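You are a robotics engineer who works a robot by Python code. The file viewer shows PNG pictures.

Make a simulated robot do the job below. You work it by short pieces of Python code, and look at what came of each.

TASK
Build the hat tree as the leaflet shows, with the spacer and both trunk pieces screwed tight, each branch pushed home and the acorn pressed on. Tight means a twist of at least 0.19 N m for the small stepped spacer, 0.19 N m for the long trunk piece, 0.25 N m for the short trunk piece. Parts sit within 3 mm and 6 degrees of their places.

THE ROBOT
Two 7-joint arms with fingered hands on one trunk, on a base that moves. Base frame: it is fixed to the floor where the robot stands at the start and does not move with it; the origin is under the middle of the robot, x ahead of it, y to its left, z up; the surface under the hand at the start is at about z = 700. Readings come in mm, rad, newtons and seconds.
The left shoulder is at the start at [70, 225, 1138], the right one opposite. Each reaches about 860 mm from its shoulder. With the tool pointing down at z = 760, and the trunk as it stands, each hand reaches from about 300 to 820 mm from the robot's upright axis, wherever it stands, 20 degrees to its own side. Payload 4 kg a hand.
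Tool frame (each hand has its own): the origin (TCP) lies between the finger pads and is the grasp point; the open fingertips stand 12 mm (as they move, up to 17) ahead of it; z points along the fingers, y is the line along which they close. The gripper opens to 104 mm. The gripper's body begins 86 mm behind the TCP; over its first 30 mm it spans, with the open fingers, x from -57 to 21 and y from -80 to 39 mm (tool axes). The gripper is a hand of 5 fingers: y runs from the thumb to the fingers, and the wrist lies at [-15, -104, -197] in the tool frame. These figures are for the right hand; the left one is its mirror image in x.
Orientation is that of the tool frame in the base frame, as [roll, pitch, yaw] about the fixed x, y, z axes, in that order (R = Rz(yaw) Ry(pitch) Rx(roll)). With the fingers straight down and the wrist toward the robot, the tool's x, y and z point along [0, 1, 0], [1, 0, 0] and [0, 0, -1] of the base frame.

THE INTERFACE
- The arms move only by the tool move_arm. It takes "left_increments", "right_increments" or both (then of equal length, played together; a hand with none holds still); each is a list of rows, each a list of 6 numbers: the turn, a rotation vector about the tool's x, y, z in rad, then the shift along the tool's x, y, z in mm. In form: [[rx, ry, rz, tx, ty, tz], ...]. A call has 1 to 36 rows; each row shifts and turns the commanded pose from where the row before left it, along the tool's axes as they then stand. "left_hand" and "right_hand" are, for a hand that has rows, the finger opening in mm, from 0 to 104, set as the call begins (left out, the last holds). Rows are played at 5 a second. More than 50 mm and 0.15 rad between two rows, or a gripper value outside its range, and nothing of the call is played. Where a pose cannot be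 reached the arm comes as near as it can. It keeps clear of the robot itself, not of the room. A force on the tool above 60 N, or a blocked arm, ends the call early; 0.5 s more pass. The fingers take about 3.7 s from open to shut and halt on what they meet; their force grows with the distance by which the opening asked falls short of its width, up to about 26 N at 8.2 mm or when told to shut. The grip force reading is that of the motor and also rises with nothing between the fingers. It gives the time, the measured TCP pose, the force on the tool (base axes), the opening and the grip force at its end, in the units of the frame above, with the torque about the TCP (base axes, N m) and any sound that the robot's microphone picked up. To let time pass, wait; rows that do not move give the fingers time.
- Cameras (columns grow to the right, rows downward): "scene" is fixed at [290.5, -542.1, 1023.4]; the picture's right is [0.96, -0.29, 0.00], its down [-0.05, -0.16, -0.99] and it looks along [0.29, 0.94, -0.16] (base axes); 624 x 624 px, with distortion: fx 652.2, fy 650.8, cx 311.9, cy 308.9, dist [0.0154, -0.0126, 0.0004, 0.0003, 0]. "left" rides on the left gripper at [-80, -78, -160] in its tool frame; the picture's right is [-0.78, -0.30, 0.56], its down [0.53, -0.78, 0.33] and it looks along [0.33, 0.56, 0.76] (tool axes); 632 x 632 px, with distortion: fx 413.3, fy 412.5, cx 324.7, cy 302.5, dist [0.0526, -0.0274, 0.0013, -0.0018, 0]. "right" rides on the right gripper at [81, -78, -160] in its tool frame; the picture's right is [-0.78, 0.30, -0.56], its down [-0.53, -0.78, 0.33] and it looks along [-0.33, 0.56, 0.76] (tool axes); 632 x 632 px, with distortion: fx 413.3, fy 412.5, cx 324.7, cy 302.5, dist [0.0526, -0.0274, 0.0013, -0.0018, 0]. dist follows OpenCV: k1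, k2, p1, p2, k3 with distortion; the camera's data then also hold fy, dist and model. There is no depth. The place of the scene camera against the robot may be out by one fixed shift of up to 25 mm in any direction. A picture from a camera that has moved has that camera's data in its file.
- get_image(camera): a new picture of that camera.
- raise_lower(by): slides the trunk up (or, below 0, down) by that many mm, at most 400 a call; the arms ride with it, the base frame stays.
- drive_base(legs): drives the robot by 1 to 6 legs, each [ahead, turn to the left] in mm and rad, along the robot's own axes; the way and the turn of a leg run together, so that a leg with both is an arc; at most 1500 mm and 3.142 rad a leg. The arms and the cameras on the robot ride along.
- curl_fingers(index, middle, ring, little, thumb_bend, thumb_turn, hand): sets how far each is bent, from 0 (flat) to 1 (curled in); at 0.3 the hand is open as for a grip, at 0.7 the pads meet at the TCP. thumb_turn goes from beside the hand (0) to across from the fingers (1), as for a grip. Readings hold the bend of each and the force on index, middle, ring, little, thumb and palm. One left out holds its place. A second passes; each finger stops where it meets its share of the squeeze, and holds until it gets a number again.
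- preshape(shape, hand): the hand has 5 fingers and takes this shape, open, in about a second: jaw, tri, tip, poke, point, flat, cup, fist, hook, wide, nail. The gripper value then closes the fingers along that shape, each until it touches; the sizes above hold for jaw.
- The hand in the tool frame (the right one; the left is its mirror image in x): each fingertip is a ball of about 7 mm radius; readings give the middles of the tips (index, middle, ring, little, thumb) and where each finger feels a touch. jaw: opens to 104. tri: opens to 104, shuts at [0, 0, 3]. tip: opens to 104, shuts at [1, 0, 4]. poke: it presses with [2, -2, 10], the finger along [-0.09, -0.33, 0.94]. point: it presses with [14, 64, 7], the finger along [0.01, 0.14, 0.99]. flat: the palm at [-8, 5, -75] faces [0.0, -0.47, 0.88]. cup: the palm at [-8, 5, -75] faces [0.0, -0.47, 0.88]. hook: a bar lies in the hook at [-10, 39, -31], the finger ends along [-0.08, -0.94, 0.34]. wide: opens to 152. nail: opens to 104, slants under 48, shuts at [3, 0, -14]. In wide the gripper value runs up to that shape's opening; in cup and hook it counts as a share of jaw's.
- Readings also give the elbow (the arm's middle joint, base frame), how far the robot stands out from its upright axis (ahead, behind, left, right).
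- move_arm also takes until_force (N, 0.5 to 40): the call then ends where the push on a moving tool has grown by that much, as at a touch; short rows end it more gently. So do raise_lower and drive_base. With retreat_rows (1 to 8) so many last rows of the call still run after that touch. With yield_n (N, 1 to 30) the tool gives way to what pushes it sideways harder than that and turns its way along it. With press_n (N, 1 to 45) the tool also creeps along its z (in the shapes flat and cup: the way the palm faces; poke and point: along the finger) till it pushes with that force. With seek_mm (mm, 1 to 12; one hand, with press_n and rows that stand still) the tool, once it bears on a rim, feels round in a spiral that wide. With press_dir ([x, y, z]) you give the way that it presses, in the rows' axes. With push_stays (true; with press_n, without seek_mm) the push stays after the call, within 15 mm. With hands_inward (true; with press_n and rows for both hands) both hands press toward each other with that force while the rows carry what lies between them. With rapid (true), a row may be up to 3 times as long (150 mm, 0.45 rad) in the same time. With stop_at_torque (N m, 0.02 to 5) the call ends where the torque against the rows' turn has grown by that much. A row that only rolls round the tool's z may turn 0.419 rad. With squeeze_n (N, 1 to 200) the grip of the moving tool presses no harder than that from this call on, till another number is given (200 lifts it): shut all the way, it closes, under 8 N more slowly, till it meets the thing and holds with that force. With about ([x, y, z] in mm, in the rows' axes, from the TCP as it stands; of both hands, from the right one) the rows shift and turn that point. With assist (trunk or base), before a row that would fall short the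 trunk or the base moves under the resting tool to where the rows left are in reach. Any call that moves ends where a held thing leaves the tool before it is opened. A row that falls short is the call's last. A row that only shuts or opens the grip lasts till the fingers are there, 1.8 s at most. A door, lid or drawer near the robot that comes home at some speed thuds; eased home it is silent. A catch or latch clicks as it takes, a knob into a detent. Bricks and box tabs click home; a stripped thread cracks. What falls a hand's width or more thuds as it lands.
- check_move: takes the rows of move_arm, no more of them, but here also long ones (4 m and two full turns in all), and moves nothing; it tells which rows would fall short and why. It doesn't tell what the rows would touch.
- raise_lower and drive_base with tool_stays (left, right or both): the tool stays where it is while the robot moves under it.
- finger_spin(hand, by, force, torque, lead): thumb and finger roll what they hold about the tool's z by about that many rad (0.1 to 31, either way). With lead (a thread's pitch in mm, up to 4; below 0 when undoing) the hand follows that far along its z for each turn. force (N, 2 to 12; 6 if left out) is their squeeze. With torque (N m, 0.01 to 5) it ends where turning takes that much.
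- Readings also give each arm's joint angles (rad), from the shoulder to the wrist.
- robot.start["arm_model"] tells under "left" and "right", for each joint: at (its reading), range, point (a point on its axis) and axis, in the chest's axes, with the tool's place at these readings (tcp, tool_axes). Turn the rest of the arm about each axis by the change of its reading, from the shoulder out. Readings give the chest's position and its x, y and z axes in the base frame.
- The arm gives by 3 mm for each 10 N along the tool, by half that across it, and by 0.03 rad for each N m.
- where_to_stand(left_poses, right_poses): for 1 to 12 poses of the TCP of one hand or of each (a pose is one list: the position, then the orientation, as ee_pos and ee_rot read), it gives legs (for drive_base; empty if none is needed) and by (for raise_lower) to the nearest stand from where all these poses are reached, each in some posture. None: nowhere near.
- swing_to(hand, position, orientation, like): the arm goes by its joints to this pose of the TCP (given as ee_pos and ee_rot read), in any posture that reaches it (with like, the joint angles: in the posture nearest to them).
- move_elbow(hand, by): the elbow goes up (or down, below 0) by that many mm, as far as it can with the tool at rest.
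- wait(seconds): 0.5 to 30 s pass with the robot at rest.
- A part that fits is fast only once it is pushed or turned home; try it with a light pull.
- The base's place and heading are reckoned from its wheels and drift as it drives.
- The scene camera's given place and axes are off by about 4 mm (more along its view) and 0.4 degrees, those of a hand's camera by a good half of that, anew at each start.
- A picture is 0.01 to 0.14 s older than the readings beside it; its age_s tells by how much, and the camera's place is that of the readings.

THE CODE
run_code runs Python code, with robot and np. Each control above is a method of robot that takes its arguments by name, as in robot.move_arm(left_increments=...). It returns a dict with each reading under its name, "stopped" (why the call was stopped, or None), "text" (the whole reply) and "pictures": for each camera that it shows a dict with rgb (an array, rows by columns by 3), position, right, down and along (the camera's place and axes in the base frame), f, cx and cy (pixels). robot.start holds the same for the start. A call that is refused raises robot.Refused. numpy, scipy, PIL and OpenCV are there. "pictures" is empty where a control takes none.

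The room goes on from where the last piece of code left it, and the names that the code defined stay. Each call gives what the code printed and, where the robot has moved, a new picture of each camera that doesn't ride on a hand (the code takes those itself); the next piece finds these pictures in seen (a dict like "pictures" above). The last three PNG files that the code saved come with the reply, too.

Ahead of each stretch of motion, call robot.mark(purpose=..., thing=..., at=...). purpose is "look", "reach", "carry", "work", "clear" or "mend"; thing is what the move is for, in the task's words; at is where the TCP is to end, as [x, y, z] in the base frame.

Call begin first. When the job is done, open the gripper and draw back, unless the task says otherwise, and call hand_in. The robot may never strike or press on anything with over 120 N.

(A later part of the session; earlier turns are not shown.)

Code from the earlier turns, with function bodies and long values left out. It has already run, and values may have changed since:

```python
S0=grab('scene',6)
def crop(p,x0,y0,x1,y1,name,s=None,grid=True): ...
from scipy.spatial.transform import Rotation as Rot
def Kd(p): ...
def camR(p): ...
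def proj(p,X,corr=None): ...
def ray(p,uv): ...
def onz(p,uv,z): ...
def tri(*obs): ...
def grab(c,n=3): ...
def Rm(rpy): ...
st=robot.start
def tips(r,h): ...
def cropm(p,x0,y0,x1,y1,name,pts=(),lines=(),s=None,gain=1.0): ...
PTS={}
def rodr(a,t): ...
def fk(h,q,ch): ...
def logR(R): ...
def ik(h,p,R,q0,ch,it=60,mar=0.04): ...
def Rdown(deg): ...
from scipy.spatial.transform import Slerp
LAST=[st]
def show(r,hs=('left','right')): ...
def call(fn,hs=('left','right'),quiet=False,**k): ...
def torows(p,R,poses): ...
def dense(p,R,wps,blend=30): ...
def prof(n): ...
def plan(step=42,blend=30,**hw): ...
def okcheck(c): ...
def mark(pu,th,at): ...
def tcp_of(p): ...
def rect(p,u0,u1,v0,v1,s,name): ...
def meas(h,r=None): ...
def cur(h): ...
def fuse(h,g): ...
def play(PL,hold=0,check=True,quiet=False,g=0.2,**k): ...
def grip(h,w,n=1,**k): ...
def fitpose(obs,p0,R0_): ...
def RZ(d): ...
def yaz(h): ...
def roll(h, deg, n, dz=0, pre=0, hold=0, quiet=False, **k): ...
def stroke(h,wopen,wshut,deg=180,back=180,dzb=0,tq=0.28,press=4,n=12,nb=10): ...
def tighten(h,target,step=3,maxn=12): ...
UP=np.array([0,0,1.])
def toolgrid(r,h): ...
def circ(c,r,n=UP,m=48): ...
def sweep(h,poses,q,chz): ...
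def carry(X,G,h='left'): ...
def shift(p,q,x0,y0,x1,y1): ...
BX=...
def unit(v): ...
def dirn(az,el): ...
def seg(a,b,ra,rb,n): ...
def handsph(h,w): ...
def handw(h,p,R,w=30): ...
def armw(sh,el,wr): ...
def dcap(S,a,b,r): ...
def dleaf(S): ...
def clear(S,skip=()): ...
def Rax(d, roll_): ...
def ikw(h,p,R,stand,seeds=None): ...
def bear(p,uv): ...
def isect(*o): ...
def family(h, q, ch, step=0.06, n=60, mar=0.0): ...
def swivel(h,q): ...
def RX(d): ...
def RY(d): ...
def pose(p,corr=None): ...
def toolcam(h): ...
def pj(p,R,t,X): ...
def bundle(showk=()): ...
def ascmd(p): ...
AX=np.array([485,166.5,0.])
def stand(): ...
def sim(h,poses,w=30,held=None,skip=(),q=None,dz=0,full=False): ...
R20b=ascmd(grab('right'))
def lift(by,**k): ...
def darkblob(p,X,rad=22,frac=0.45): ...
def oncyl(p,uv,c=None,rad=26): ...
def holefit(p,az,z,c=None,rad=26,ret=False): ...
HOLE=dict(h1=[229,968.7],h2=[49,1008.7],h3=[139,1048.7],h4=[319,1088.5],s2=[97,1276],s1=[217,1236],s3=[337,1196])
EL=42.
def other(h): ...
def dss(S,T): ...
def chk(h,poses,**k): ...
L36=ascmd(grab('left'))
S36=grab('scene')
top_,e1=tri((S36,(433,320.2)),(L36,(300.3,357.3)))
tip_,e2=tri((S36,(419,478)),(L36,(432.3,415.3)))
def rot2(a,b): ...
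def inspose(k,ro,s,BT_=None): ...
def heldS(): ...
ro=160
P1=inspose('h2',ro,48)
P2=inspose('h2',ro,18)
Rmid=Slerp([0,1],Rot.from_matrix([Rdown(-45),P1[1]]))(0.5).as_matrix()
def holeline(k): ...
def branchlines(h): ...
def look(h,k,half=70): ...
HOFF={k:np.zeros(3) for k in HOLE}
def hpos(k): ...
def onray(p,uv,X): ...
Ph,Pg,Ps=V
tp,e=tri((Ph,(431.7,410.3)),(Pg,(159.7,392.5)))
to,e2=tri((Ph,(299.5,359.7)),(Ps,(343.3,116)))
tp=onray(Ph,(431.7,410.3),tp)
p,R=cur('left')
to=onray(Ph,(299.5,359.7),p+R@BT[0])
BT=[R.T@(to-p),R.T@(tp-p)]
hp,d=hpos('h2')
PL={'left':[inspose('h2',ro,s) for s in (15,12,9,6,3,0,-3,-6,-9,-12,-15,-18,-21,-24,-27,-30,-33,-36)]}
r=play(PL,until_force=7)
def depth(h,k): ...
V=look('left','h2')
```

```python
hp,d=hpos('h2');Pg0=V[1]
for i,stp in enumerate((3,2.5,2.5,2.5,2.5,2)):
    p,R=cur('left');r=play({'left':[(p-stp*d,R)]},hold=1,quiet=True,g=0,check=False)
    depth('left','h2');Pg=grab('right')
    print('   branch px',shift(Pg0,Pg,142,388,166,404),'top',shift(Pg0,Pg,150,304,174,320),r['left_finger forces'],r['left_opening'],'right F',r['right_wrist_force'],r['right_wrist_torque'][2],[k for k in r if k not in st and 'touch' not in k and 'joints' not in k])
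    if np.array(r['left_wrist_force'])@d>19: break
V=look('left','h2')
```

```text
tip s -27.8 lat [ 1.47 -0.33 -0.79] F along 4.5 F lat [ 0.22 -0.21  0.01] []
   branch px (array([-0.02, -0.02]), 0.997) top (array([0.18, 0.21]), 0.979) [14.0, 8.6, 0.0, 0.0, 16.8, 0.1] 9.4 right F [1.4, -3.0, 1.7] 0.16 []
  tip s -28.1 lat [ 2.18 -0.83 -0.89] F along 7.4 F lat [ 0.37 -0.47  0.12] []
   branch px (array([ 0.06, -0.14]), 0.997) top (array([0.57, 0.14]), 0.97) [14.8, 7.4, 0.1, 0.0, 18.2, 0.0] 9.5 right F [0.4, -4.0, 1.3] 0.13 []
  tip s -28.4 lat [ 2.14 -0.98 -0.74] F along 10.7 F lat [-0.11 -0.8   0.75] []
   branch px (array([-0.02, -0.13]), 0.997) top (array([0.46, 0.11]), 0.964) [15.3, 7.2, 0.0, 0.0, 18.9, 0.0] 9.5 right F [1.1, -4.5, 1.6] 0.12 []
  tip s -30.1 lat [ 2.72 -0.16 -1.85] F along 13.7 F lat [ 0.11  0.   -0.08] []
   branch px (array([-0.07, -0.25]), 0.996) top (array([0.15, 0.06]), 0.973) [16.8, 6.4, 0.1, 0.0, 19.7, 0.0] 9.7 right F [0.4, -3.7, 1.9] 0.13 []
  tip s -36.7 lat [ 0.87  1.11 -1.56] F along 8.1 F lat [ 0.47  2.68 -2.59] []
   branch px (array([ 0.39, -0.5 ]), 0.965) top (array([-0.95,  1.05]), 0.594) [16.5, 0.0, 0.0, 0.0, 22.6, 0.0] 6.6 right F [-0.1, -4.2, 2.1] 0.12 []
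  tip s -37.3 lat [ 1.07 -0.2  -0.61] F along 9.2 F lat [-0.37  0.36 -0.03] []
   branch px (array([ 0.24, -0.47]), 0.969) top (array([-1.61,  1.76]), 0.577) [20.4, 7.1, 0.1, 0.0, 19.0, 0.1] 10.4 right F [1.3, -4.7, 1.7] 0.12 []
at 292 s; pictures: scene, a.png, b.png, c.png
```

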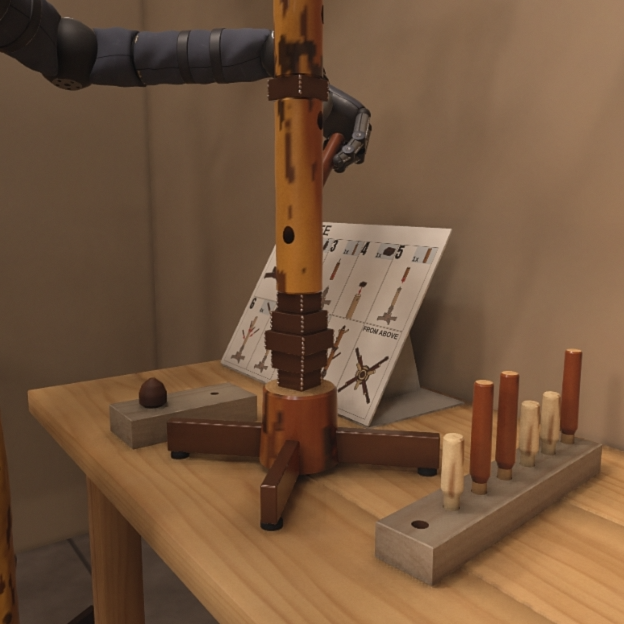

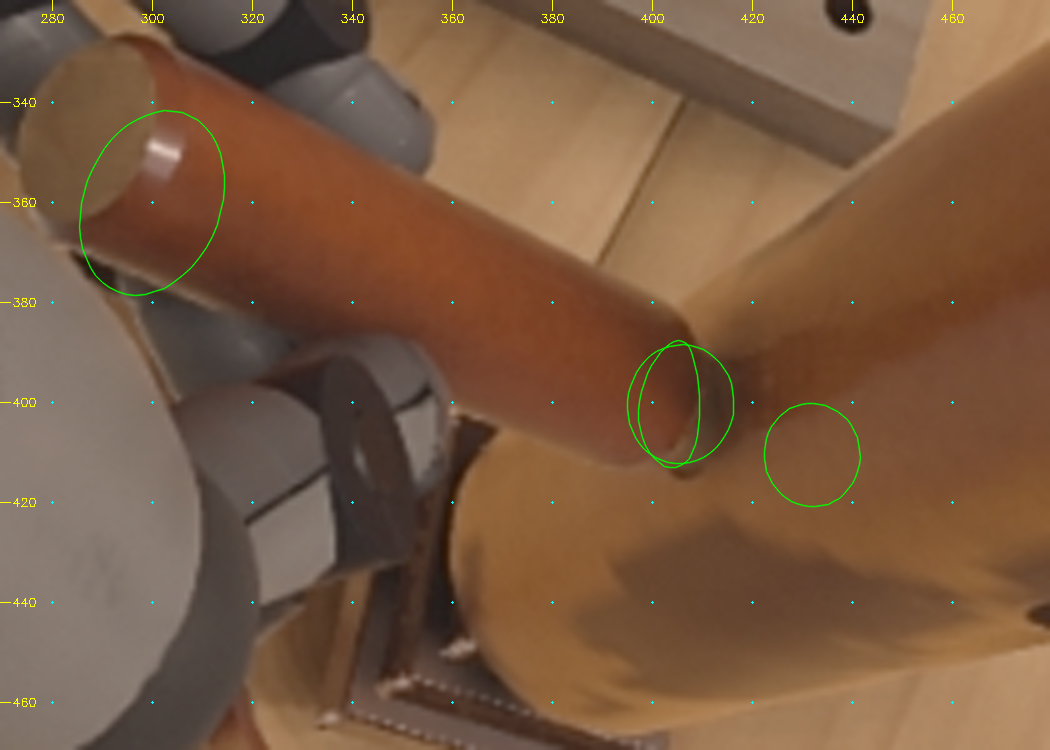

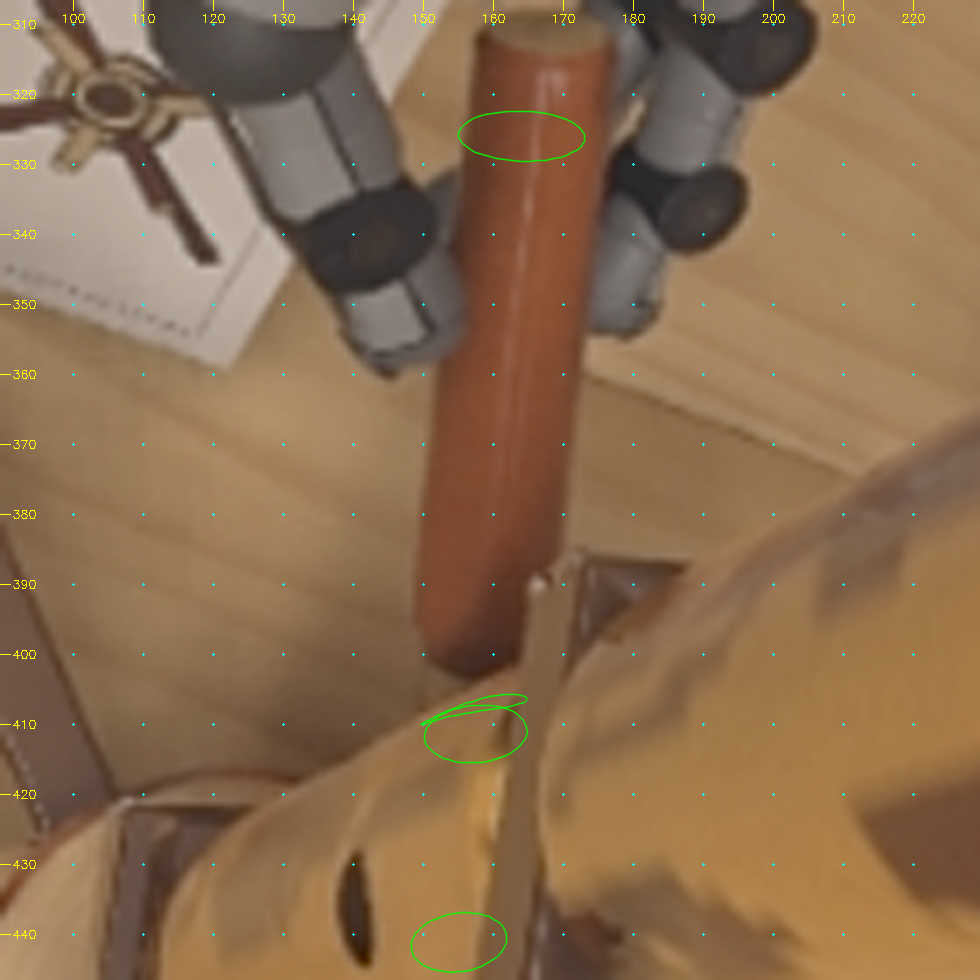

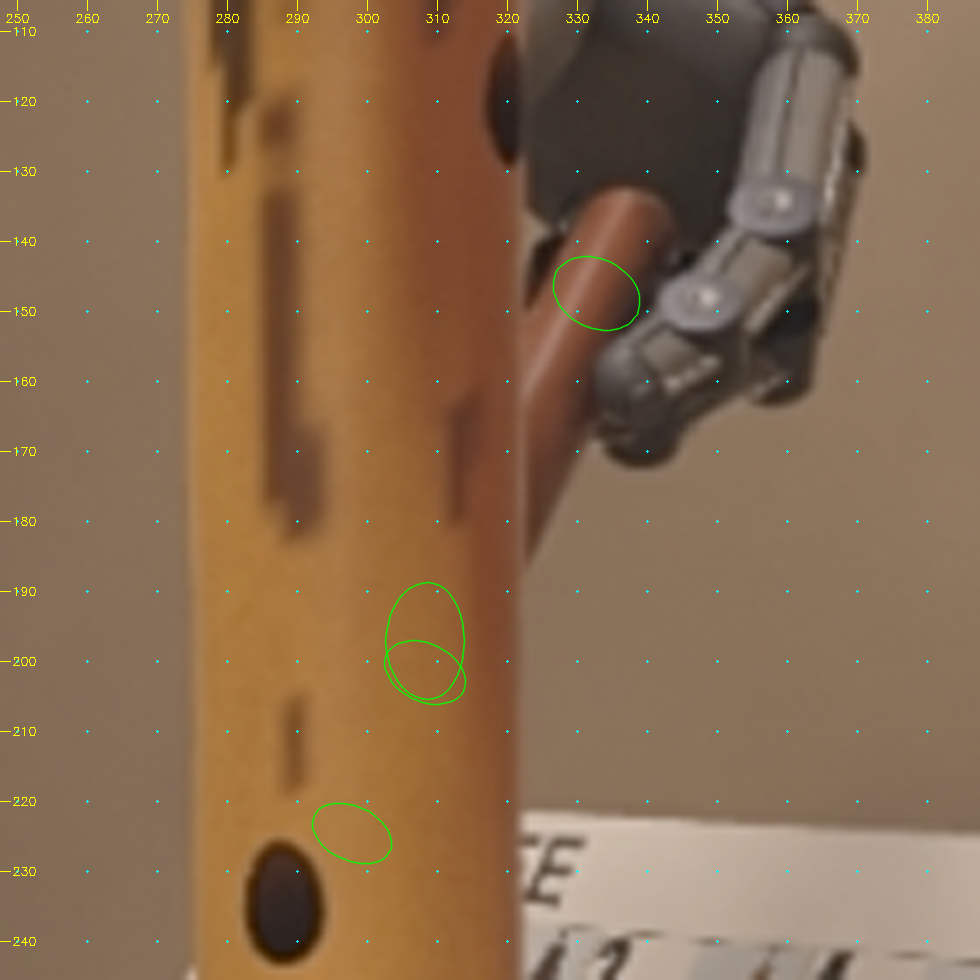

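```python
Pg1=V[1]
for i,stp in enumerate((6,2,2,1.5)):
    p,R=cur('left');r=play({'left':[(p+stp*d,R)]},hold=1,quiet=True,g=0,check=False)
    depth('left','h2');Pg=grab('right');sh=shift(Pg1,Pg,142,388,166,404)
    print('   branch px',sh,r['left_finger forces'],r['left_opening'],'right F',r['right_wrist_force'],r['right_wrist_torque'][2],[k for k in r if k not in st and 'touch' not in k and 'joints' not in k])
    if np.array(r['left_wrist_force'])@d<-3 or sh[0][1]<-1.2: break
V=look('left','h2')
a=PTS['lf_tr'];b=PTS['lf_br'];dn=unit(b-a);rect(R20b,-5,95,160,300,8,'c.png')
```

```text
tip s -36.8 lat [ 0.35  0.91 -1.02] F along 2.0 F lat [-0.47  0.68 -0.23] []
   branch px (array([ 0.05, -0.03]), 0.996) [14.6, 1.0, 0.0, 0.1, 14.4, 0.0] 8.2 right F [0.1, -3.9, 0.9] 0.14 []
  tip s -36.1 lat [ 0.98  0.91 -1.47] F along -0.1 F lat [-0.83  0.48  0.2 ] []
   branch px (array([ 0.08, -0.17]), 0.994) [11.1, 1.1, 0.0, 0.1, 11.0, 0.1] 8.8 right F [1.9, -2.5, 1.4] 0.13 []
  tip s -32.8 lat [ 1.07  1.12 -1.72] F along -0.3 F lat [ 0.44  0.46 -0.71] []
   branch px (array([ 0.16, -0.64]), 0.976) [7.2, 1.7, 0.1, 0.0, 6.2, 0.1] 9.5 right F [1.8, -2.9, 1.5] 0.11 []
  tip s -32.8 lat [ 1.41  0.95 -1.82] F along 0.0 F lat [ 0.59  0.09 -0.51] []
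   branch px (array([ 0.38, -1.22]), 0.955) [11.4, 2.9, 0.0, 0.0, 11.7, 0.0] 7.7 right F [1.5, -2.6, 0.1] 0.13 []
at 296 s; pictures: scene, a.png, b.png, c.png
```

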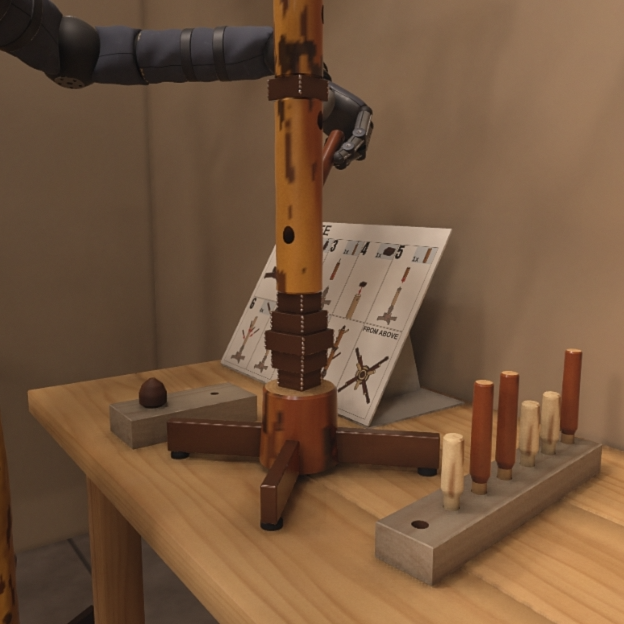

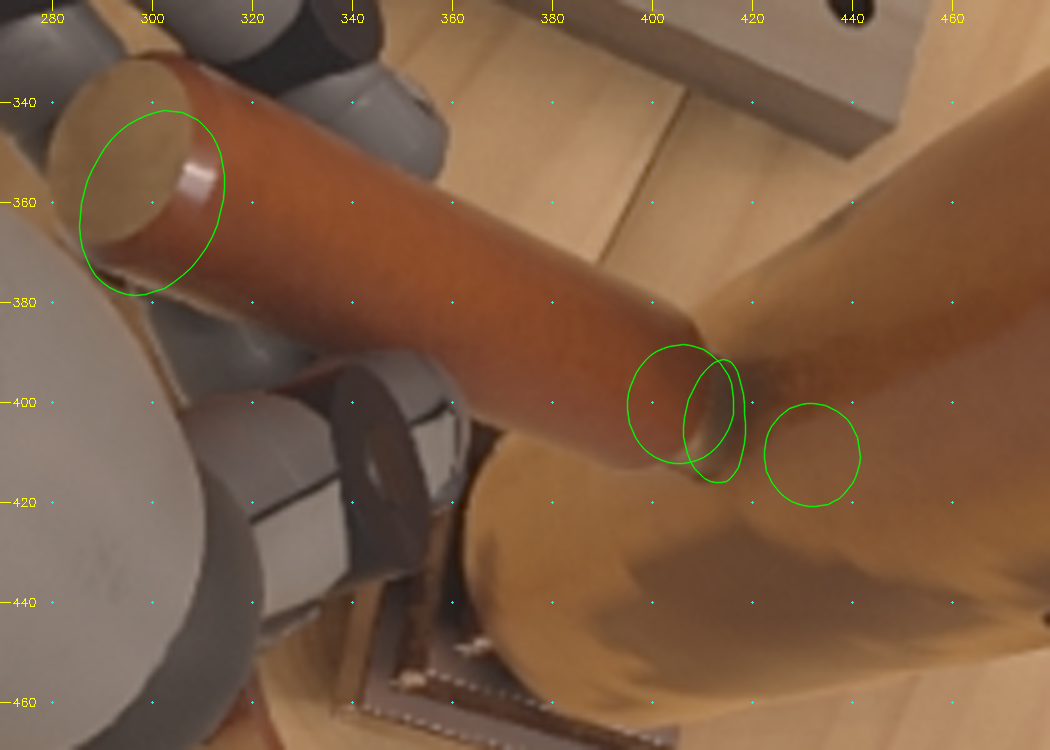

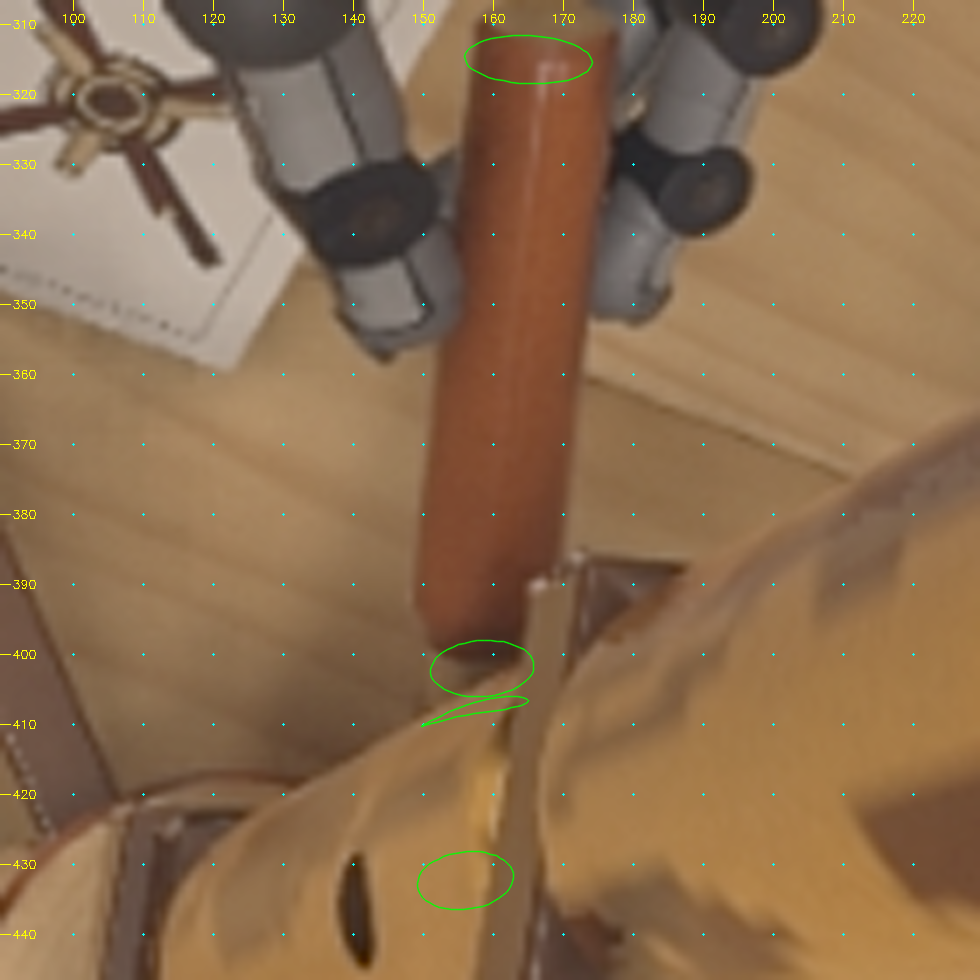

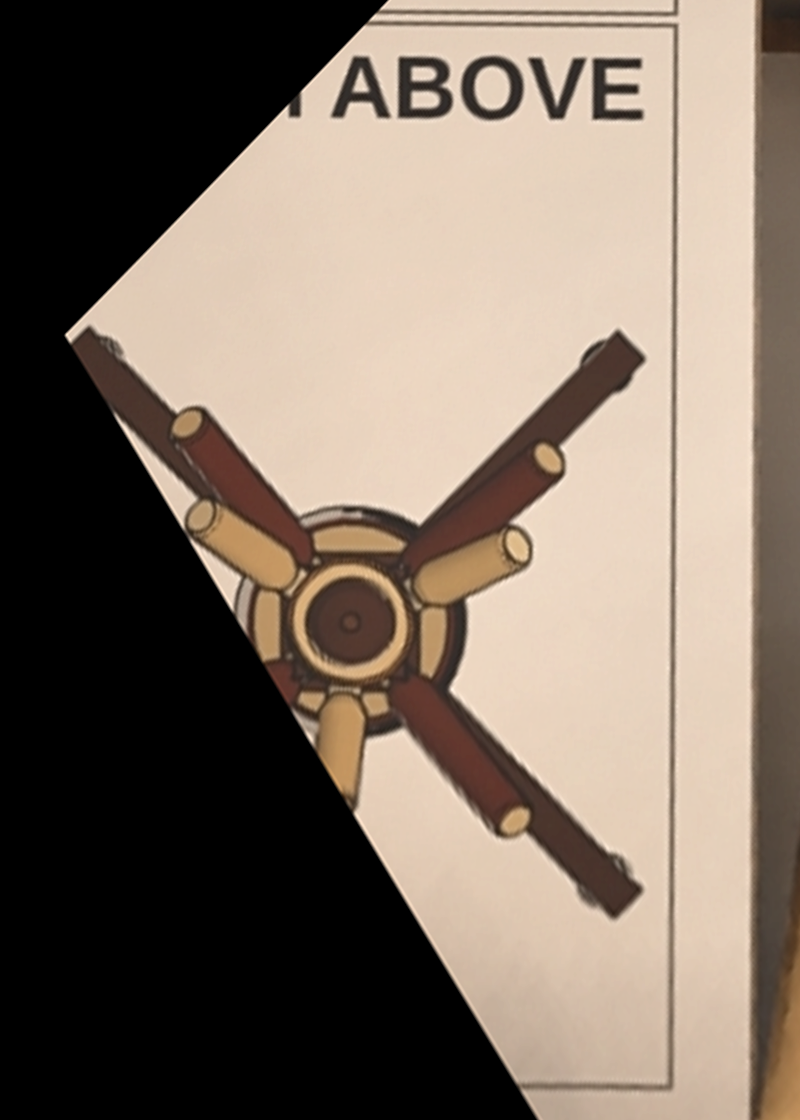

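```python
def report(k,X):
    az,z=HOLE[k];v=X-(AX+26*dirn(az,0)+[0,0,z]);print(k,'len %.1f el %.1f az %.1f radial %.1f'%(np.linalg.norm(v),np.degrees(np.arcsin(v[2]/np.linalg.norm(v))),np.degrees(np.arctan2(v[1],v[0]))%360,np.linalg.norm((X-AX)[:2])))
X,e=tri((Pg0,(163,311.5)),(S0,(334.3,138.5)));print(e);report('h2',X)
X,e=tri((Pg1,(167.5,311.3)),(S0,(337,137.5)));print(e);report('h2',X)
X,e=tri((V[0],(293.5,349.5)),(V[1],(167.7,309)));print(e);report('h2',X)
print(LAST[0]['text'])
cropm(Pg0,130,290,200,430,'a.png',gain=1.4);cropm(V[0],380,370,450,440,'b.png',gain=2);cropm(S36,395,420,445,490,'c.png',gain=1.2)
```

```text
[[0.0, -0.0], [-0.0, 0.0]]
h2 len 105.7 el 41.9 az 49.9 radial 104.7
[[0.0, -0.0], [-0.0, 0.0]]
h2 len 106.0 el 42.5 az 47.1 radial 104.1
[[0.0, 0.3], [0.7, -0.2]]
h2 len 108.9 el 42.8 az 46.9 radial 105.9
time: 295.6
left_ee_pos: [537.1, 230.2, 1054.3]
left_ee_rot: [-2.835, 0.738, 1.335]
left_wrist_force: [0.6, 0.1, -0.5]
left_wrist_torque: [-0.03, -0.03, 0.0]
left_opening: 7.7
left_grip_force: 14.4
left_shape: tri
left_bend: [0.63, 0.73, 1.0, 1.0, 0.67, 1.0]
left_finger forces: [11.4, 2.9, 0.0, 0.0, 11.7, 0.0]
left_fingertips: [[-8.9, 13.8, 5.1], [9.1, -0.1, -0.9], [25.2, -3.3, -65.3], [37.1, -4.8, -71.4], [-0.4, -10.9, 2.2]]
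left_touch: [[-7.9, 11.2, 3.7], [2.9, 3.0, -2.2], -, -, [-1.7, -5.7, 2.9]]
left_joint angles: [1.269, 0.634, -1.34, 1.421, 2.0, -1.121, 0.159]
left_elbow: [242.5, 501.5, 1209.6]
right_ee_pos: [485.4, 166.2, 1296.0]
right_ee_rot: [-3.141, -0.001, 1.762]
right_wrist_force: [1.5, -2.6, 0.1]
right_wrist_torque: [-0.02, -0.02, 0.13]
right_opening: 38.8
right_grip_force: 24.7
right_shape: tri
right_bend: [0.54, 0.55, 1.0, 1.0, 0.58, 1.0]
right_finger forces: [12.9, 11.6, 0.0, 0.1, 23.8, 0.0]
right_fingertips: [[9.8, 28.3, 4.0], [-9.1, 28.5, 3.9], [-25.7, -4.1, -65.7], [-37.6, -6.3, -71.7], [-1.2, -30.0, 3.1]]
right_touch: [[8.5, 24.0, 3.6], [-8.4, 23.5, 4.7], -, -, [0.0, -26.1, 2.5]]
right_joint angles: [2.183, 0.293, -1.541, 1.852, 1.55, -1.686, 1.674]
right_elbow: [471.1, -164.1, 1473.4]
left joints allow a turn about the tool's z of: [1.396, -2.269]
trunk travel left (down, up): [-783.0, 157.0]
robot x, y, heading: [61.7, 10.8, 0.342]
stands out: [629.0, 270.0, 479.0, 357.0]
chest position: [60.5, 8.8, 1288.0]
chest axes: [[0.9438, 0.3304, -0.0002], [-0.3304, 0.9438, 0.0007], [0.0005, -0.0006, 1.0]]
at 296 s; pictures: a.png, b.png, c.png
```

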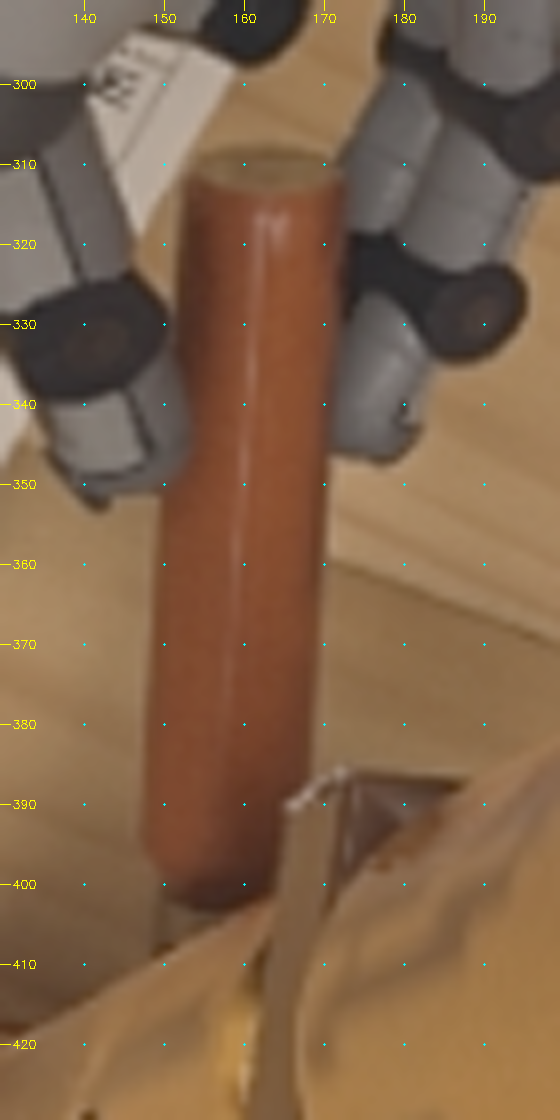

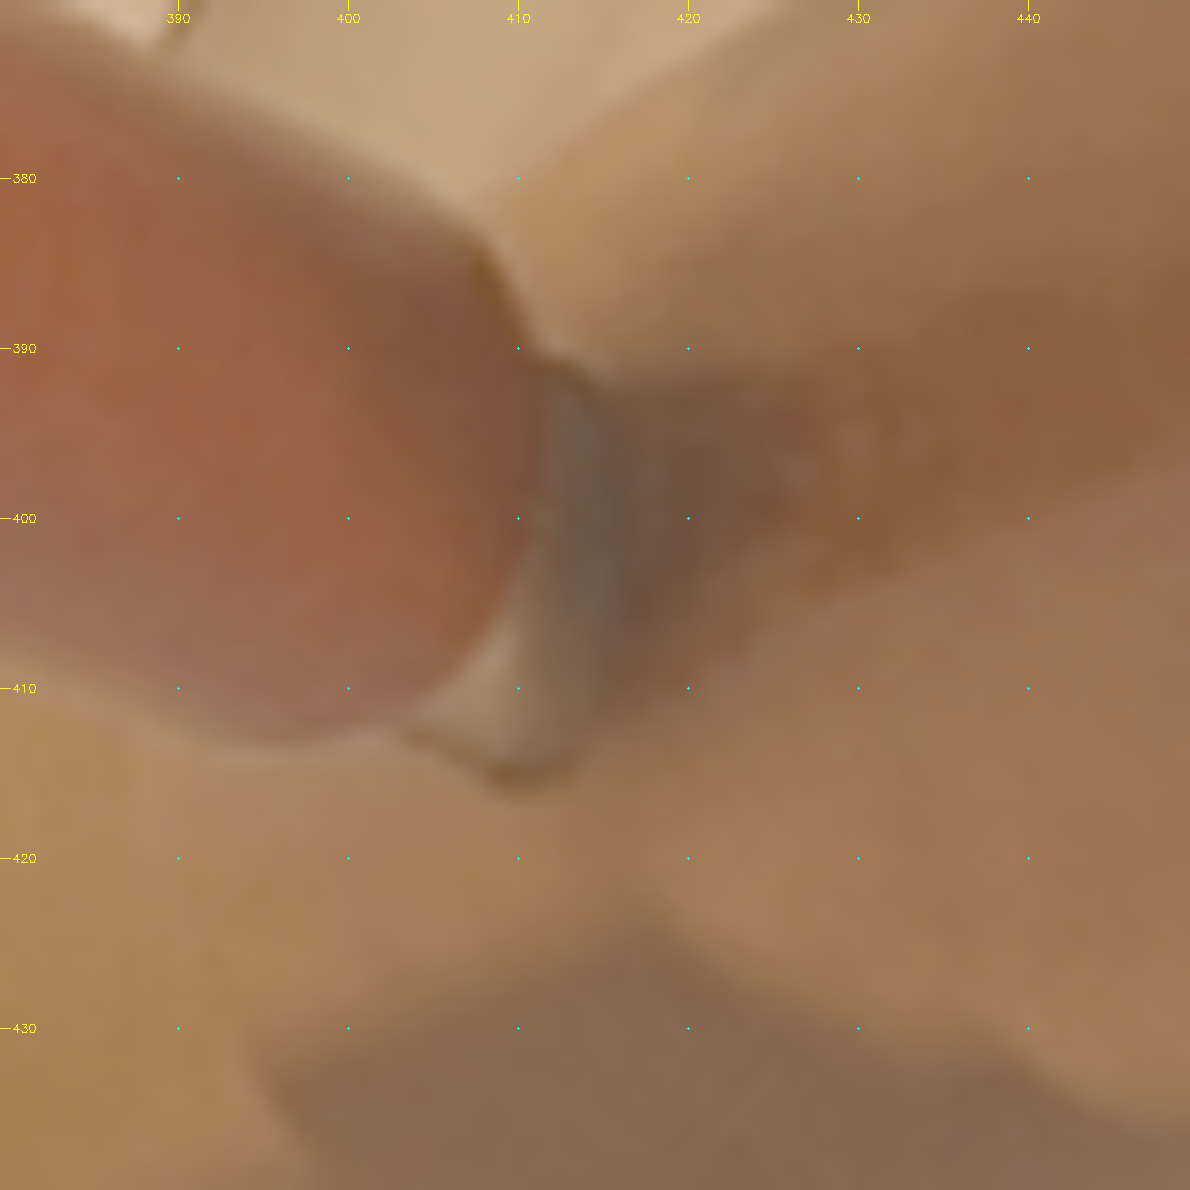

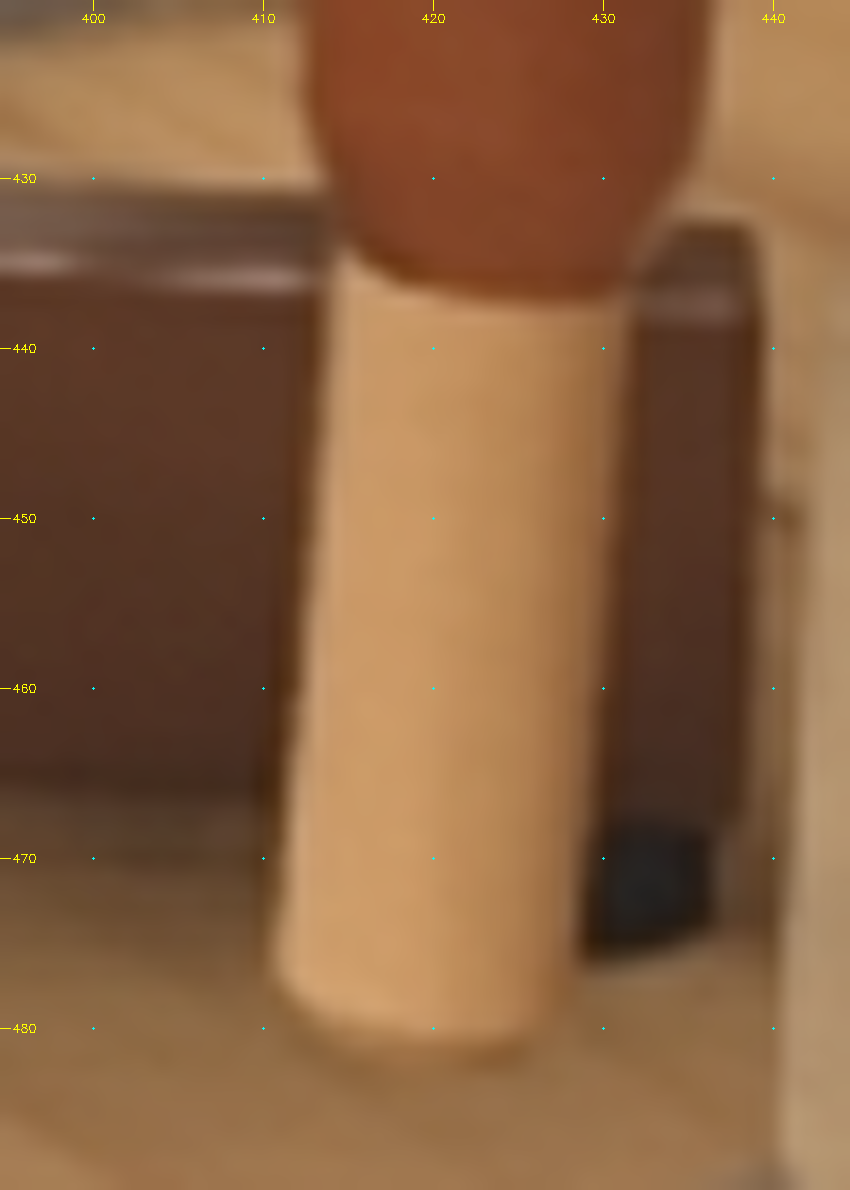

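```python
def axpose(k,ro,s,off=(0,2.5,0)):
    az,z=HOLE[k];d=dirn(az,EL);R=Rax(d,ro);return AX+26*dirn(az,0)+[0,0,z]+HOFF[k]+s*d-R@np.array(off,float),R
def extra(r): return {k:v for k,v in r.items() if k not in st and 'touch' not in k and 'joints' not in k and 'mean force' not in k}
mark('work','dark branch',axpose('h2',ro,115)[0])
p,R=cur('left');r=play({'left':[(p-5*d,R)]},quiet=True,g=0,check=False)
r=grip('left',28,quiet=True)
r=play(plan(left=[axpose('h2',ro,124)],step=22),quiet=True)
r=grip('left',0);print(r['left_fingertips'])
BT_save=BT;Ph=ascmd(grab('left'));Pg=grab('right');Ps=grab('scene');hp,d=hpos('h2');ln=[circ(hp+105.5*d,7.8,d)]
cropm(Ph,280,300,480,480,'a.png',[],ln,gain=1.4);cropm(Pg,110,250,230,420,'b.png',[],ln,gain=1.4)
```

```text
t 300.6 stopped: None
  left [558.7, 256.1, 1092.9] z [-0.488, -0.56, -0.669] yaz -27.5 F [-0.1, -0.1, 0.1] T [-0.02, -0.02, 0.02] open 0.1 grip 3.8 ff [0.1, 0.1, 0.1, 0.1, 0.0, 0.1]
   {'left_mean force': [-0.07, 0.0, -0.11], 'right_mean force': [1.77, -2.74, 1.03], 'right_touch': [[7.9, 24.1, 4.1], [-7.9, 24.3, 3.6], None, None, [0.3, -26.5, 2.2]], "left joints allow a turn about the tool's z of": [1.047, -2.094]}
   meas-cmd [-1.8   0.28  0.28] [-0.03 -0.1  -0.19]
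[[-9.6, 2.6, 3.6], [8.7, 2.3, 3.5], [25.1, -6.4, -56.1], [36.1, -8.4, -62.8], [-0.6, -4.8, 1.7]]
at 301 s; pictures: scene, a.png, b.png
```

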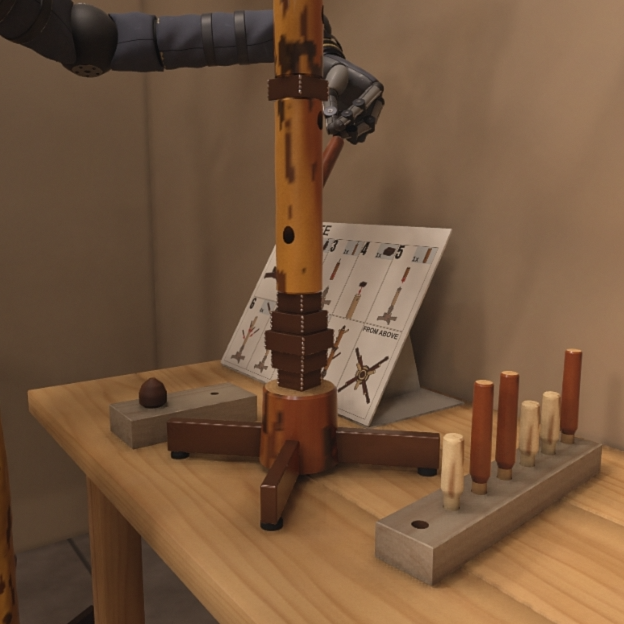

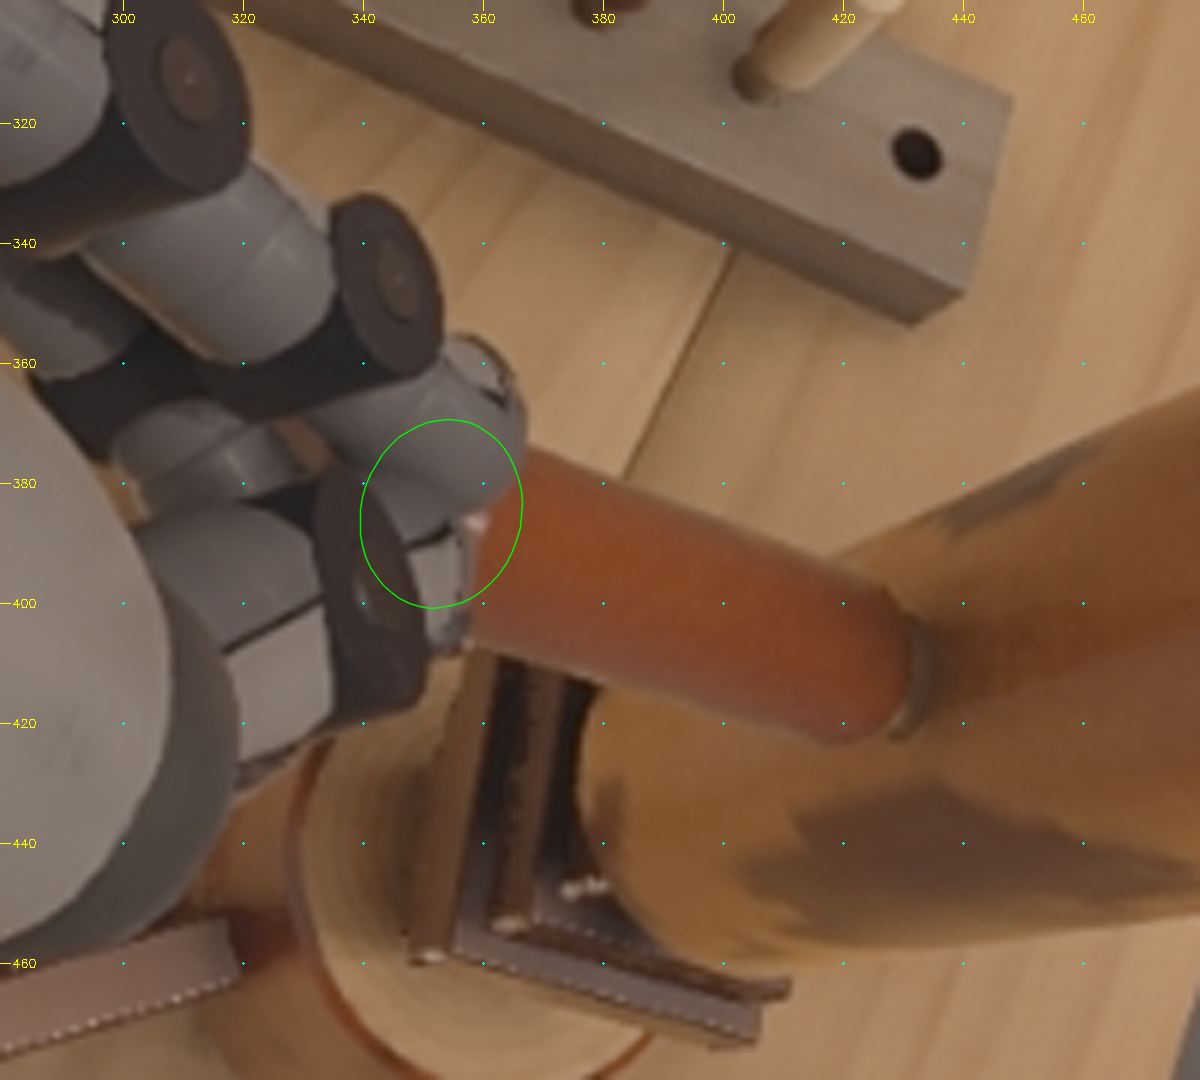

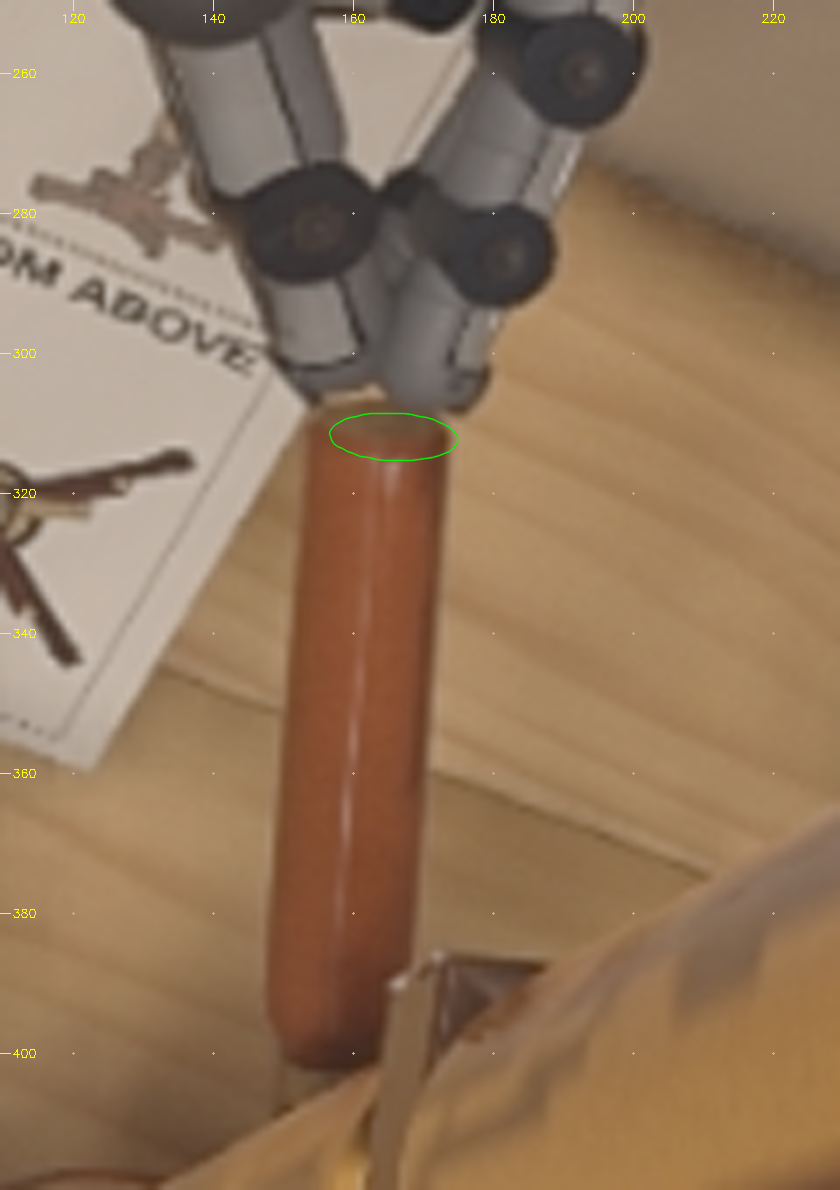

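```python
Pg2=Pg;Ps2=Ps
for s in (114,108,104,100,96,93,90):
    r=play({'left':[axpose('h2',ro,s,(0,1.5,0))]},hold=1,quiet=True,g=0,check=False)
    F=np.array(r['left_wrist_force']);Pg=grab('right');Ps=grab('scene')
    print(s,'meas s %.1f F %.1f'%((meas('left')[0]-hp)@d,F@d),F-(F@d)*d,'px',shift(Pg2,Pg,142,388,162,404),'trunk',shift(Pg2,Pg,134,424,150,450),r['left_finger forces'],'R',r['right_wrist_force'],r['right_wrist_torque'][2],extra(r))
    if F@d>33 or extra(r) or np.linalg.norm(F-(F@d)*d)>7: break
cropm(Pg,110,250,230,420,'b.png',[],ln,gain=1.4);print(r['left_fingertips'],r.get('left_touch'))
for k,b in BX.items(): print(k,shift(Ps2,Ps,*b))
```

```text
114 meas s 116.1 F 3.3 [ 0.21 -0.33  0.12] px (array([-0.45,  0.06]), 0.995) trunk (array([-0.02, -0.04]), 0.999) [0.0, 5.0, 0.1, 0.0, 0.0, 0.0] R [1.9, -2.9, 0.9] 0.14 {}
108 meas s 114.0 F 11.0 [-0.98  0.71  0.12] px (array([ 0.27, -0.11]), 0.996) trunk (array([-0.08, -0.17]), 0.998) [0.1, 0.0, 0.0, 0.0, 0.1, 0.1] R [1.0, -4.8, 1.8] 0.14 {}
104 meas s 105.2 F 5.9 [-1.57  1.3   0.06] px (array([ 2.63, -1.84]), 0.957) trunk (array([-0.82, -1.75]), 0.979) [0.0, 12.3, 0.1, 0.0, 0.1, 0.0] R [2.0, -4.8, 0.8] 0.0 {}
100 meas s 104.3 F 7.7 [-2.24  1.4   0.46] px (array([ 2.99, -1.56]), 0.965) trunk (array([-0.63, -1.85]), 0.976) [0.0, 5.7, 0.1, 0.0, 0.0, 0.1] R [2.6, -5.0, 1.5] -0.11 {}
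96 meas s 103.8 F 11.4 [-1.96  2.1  -0.33] px (array([ 3.08, -1.54]), 0.968) trunk (array([-0.46, -1.75]), 0.978) [6.7, 9.0, 0.0, 0.0, 0.0, 0.1] R [1.5, -5.5, 2.3] -0.14 {}
93 meas s 96.9 F 3.5 [-3.2   4.14 -1.14] px (array([ 3.54, -1.79]), 0.954) trunk (array([-0.59, -2.16]), 0.965) [5.2, 5.3, 0.0, 0.0, 0.0, 0.0] R [2.5, -5.2, 1.8] -0.22 {}
90 meas s 94.2 F 6.4 [-2.74  4.19 -1.51] px (array([ 3.69, -1.93]), 0.943) trunk (array([-0.64, -2.25]), 0.962) [7.3, 8.2, 0.1, 0.0, 0.0, 0.0] R [1.5, -5.8, 2.0] -0.24 {}
[[-8.6, -0.8, 3.4], [10.1, 2.3, 3.0], [25.1, -6.0, -61.4], [36.0, -7.6, -66.2], [1.6, -7.7, 1.3]] [[-6.0, 8.7, -9.6], [5.3, 17.9, -6.9], None, None, None]
foot (array([-0.02, -0.  ]), 0.999)
footL (array([-0.  ,  0.01]), 0.999)
hub (array([0.01, 0.02]), 0.999)
spedge (array([-0.82, -0.05]), 0.954)
hole (array([-1.87,  0.02]), 0.995)
collar (array([-1.19,  0.26]), 0.797)
shortpat (array([-1.52,  0.09]), 0.994)
at 308 s; pictures: scene, b.png
```

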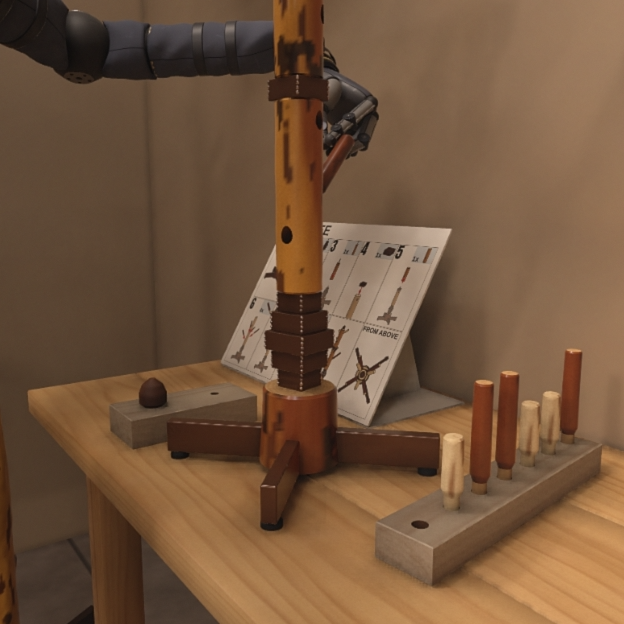

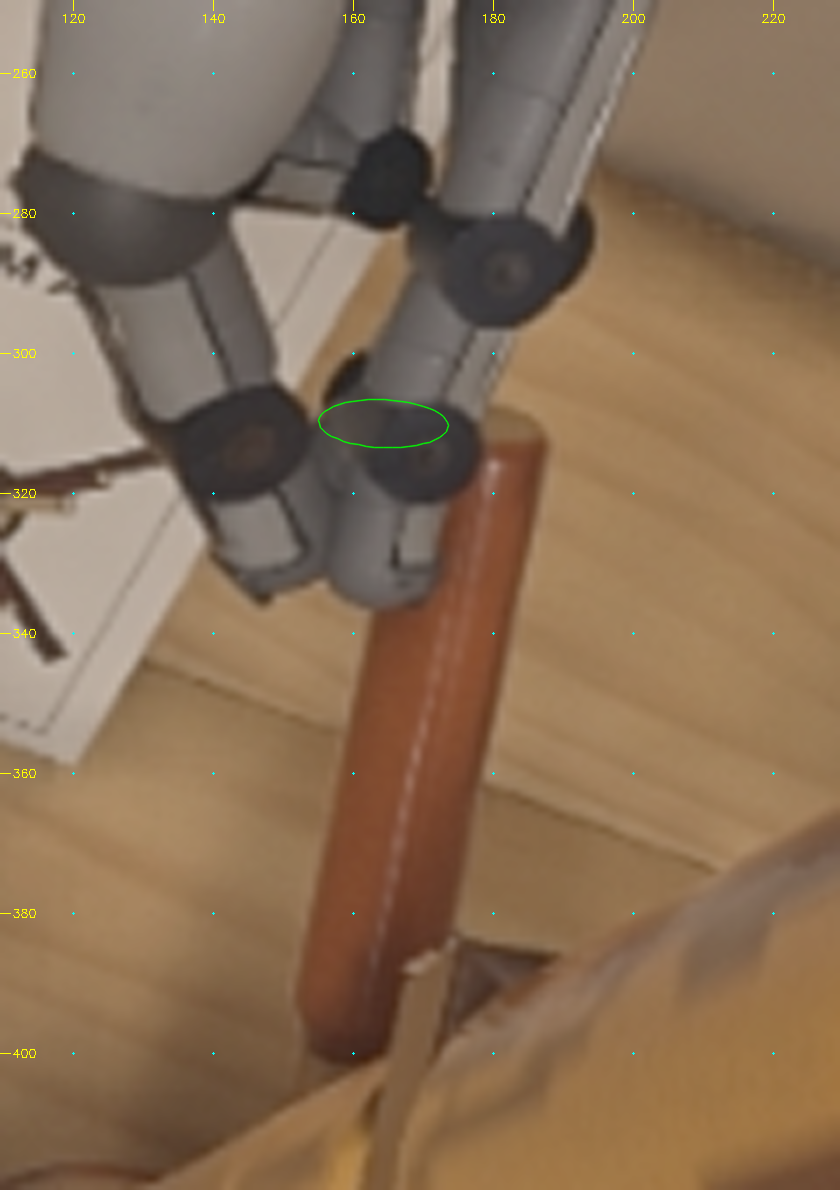

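```python
p,R=cur('left');mark('mend','dark branch',p+45*d)
r=play({'left':[(p+8*d-5*R[:,1],R),(p+26*d-8*R[:,1],R),(p+45*d-6*R[:,1],R)]},g=0.3);show(r,('right',))
S37=grab('scene')
for k,b in BX.items(): print(k,shift(Ps2,S37,*b))
mark('mend','short trunk piece',cur('right')[0])
r=roll('right',6,2,quiet=True);print(r['right_wrist_torque'])
r=tighten('right',0.32,step=2.2,maxn=5);print(extra(r))
S38=grab('scene');R38=grab('right');L38=ascmd(grab('left'))
for k,b in BX.items(): print(k,shift(S37,S38,*b))
holefit(S38,224,968.7)
cropm(S38,260,90,390,250,'a.png',gain=1.4);cropm(R38,110,250,250,420,'b.png',gain=1.4);cropm(L38,280,300,480,480,'c.png',gain=1.4)
```

```text
t 308.6 stopped: None
  left [561.8, 262.3, 1102.4] z [-0.487, -0.562, -0.668] yaz -27.5 F [0.4, 0.2, -0.1] T [0.02, 0.03, 0.02] open 0.1 grip 3.2 ff [0.0, 0.1, 0.0, 0.0, 0.1, 0.0]
   {'right_touch': [[8.2, 23.4, 3.5], [-7.7, 23.7, 2.8], None, None, [-1.6, -25.8, 3.4]], "left joints allow a turn about the tool's z of": [1.047, -2.094]}
   meas-cmd [-0.22 -1.89  1.04] [-0.2  -0.14 -0.13]
t 308.6 stopped: None
  right [485.1, 168.0, 1296.6] z [0.001, 0.0, -1.0] yaz 10.8 F [1.2, -1.4, 0.5] T [0.04, -0.07, -0.08] open 38.6 grip 23.8 ff [11.1, 12.4, 0.0, 0.0, 22.1, 0.0]
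   {'right_touch': [[8.2, 23.4, 3.5], [-7.7, 23.7, 2.8], None, None, [-1.6, -25.8, 3.4]], "left joints allow a turn about the tool's z of": [1.047, -2.094]}
foot (array([-0.02,  0.  ]), 0.999)
footL (array([-0.01, -0.  ]), 0.999)
hub (array([-0.01,  0.01]), 0.999)
spedge (array([-1.04, -0.11]), 0.957)
hole (array([-2.01, -0.01]), 0.994)
collar (array([-1.43,  0.27]), 0.829)
shortpat (array([ 0.55, -0.05]), 0.998)
[0.01, -0.1, 0.15]
3.3 [0.0, -0.02, 0.22] [1.2, -0.5, 0.0] [12.5, 11.7, 0.0, 0.0, 24.0, 0.1] None []
1.2 [-0.01, -0.08, 0.33] [2.0, -1.2, 0.6] [12.9, 11.8, 0.0, 0.1, 24.0, 0.1] None []
{}
foot (array([-0.  , -0.01]), 0.999)
footL (array([ 0.02, -0.01]), 0.999)
hub (array([ 0.01, -0.03]), 0.999)
spedge (array([-0.33,  0.14]), 0.968)
hole (array([-0.31, -0.02]), 0.998)
collar (array([-0.34, -0.01]), 0.978)
shortpat (array([-2.83,  0.05]), 0.984)
az 221.2 z 968.7 w 13.9 h 18.7 el 42.0
at 311 s; pictures: scene, a.png, b.png, c.png
```

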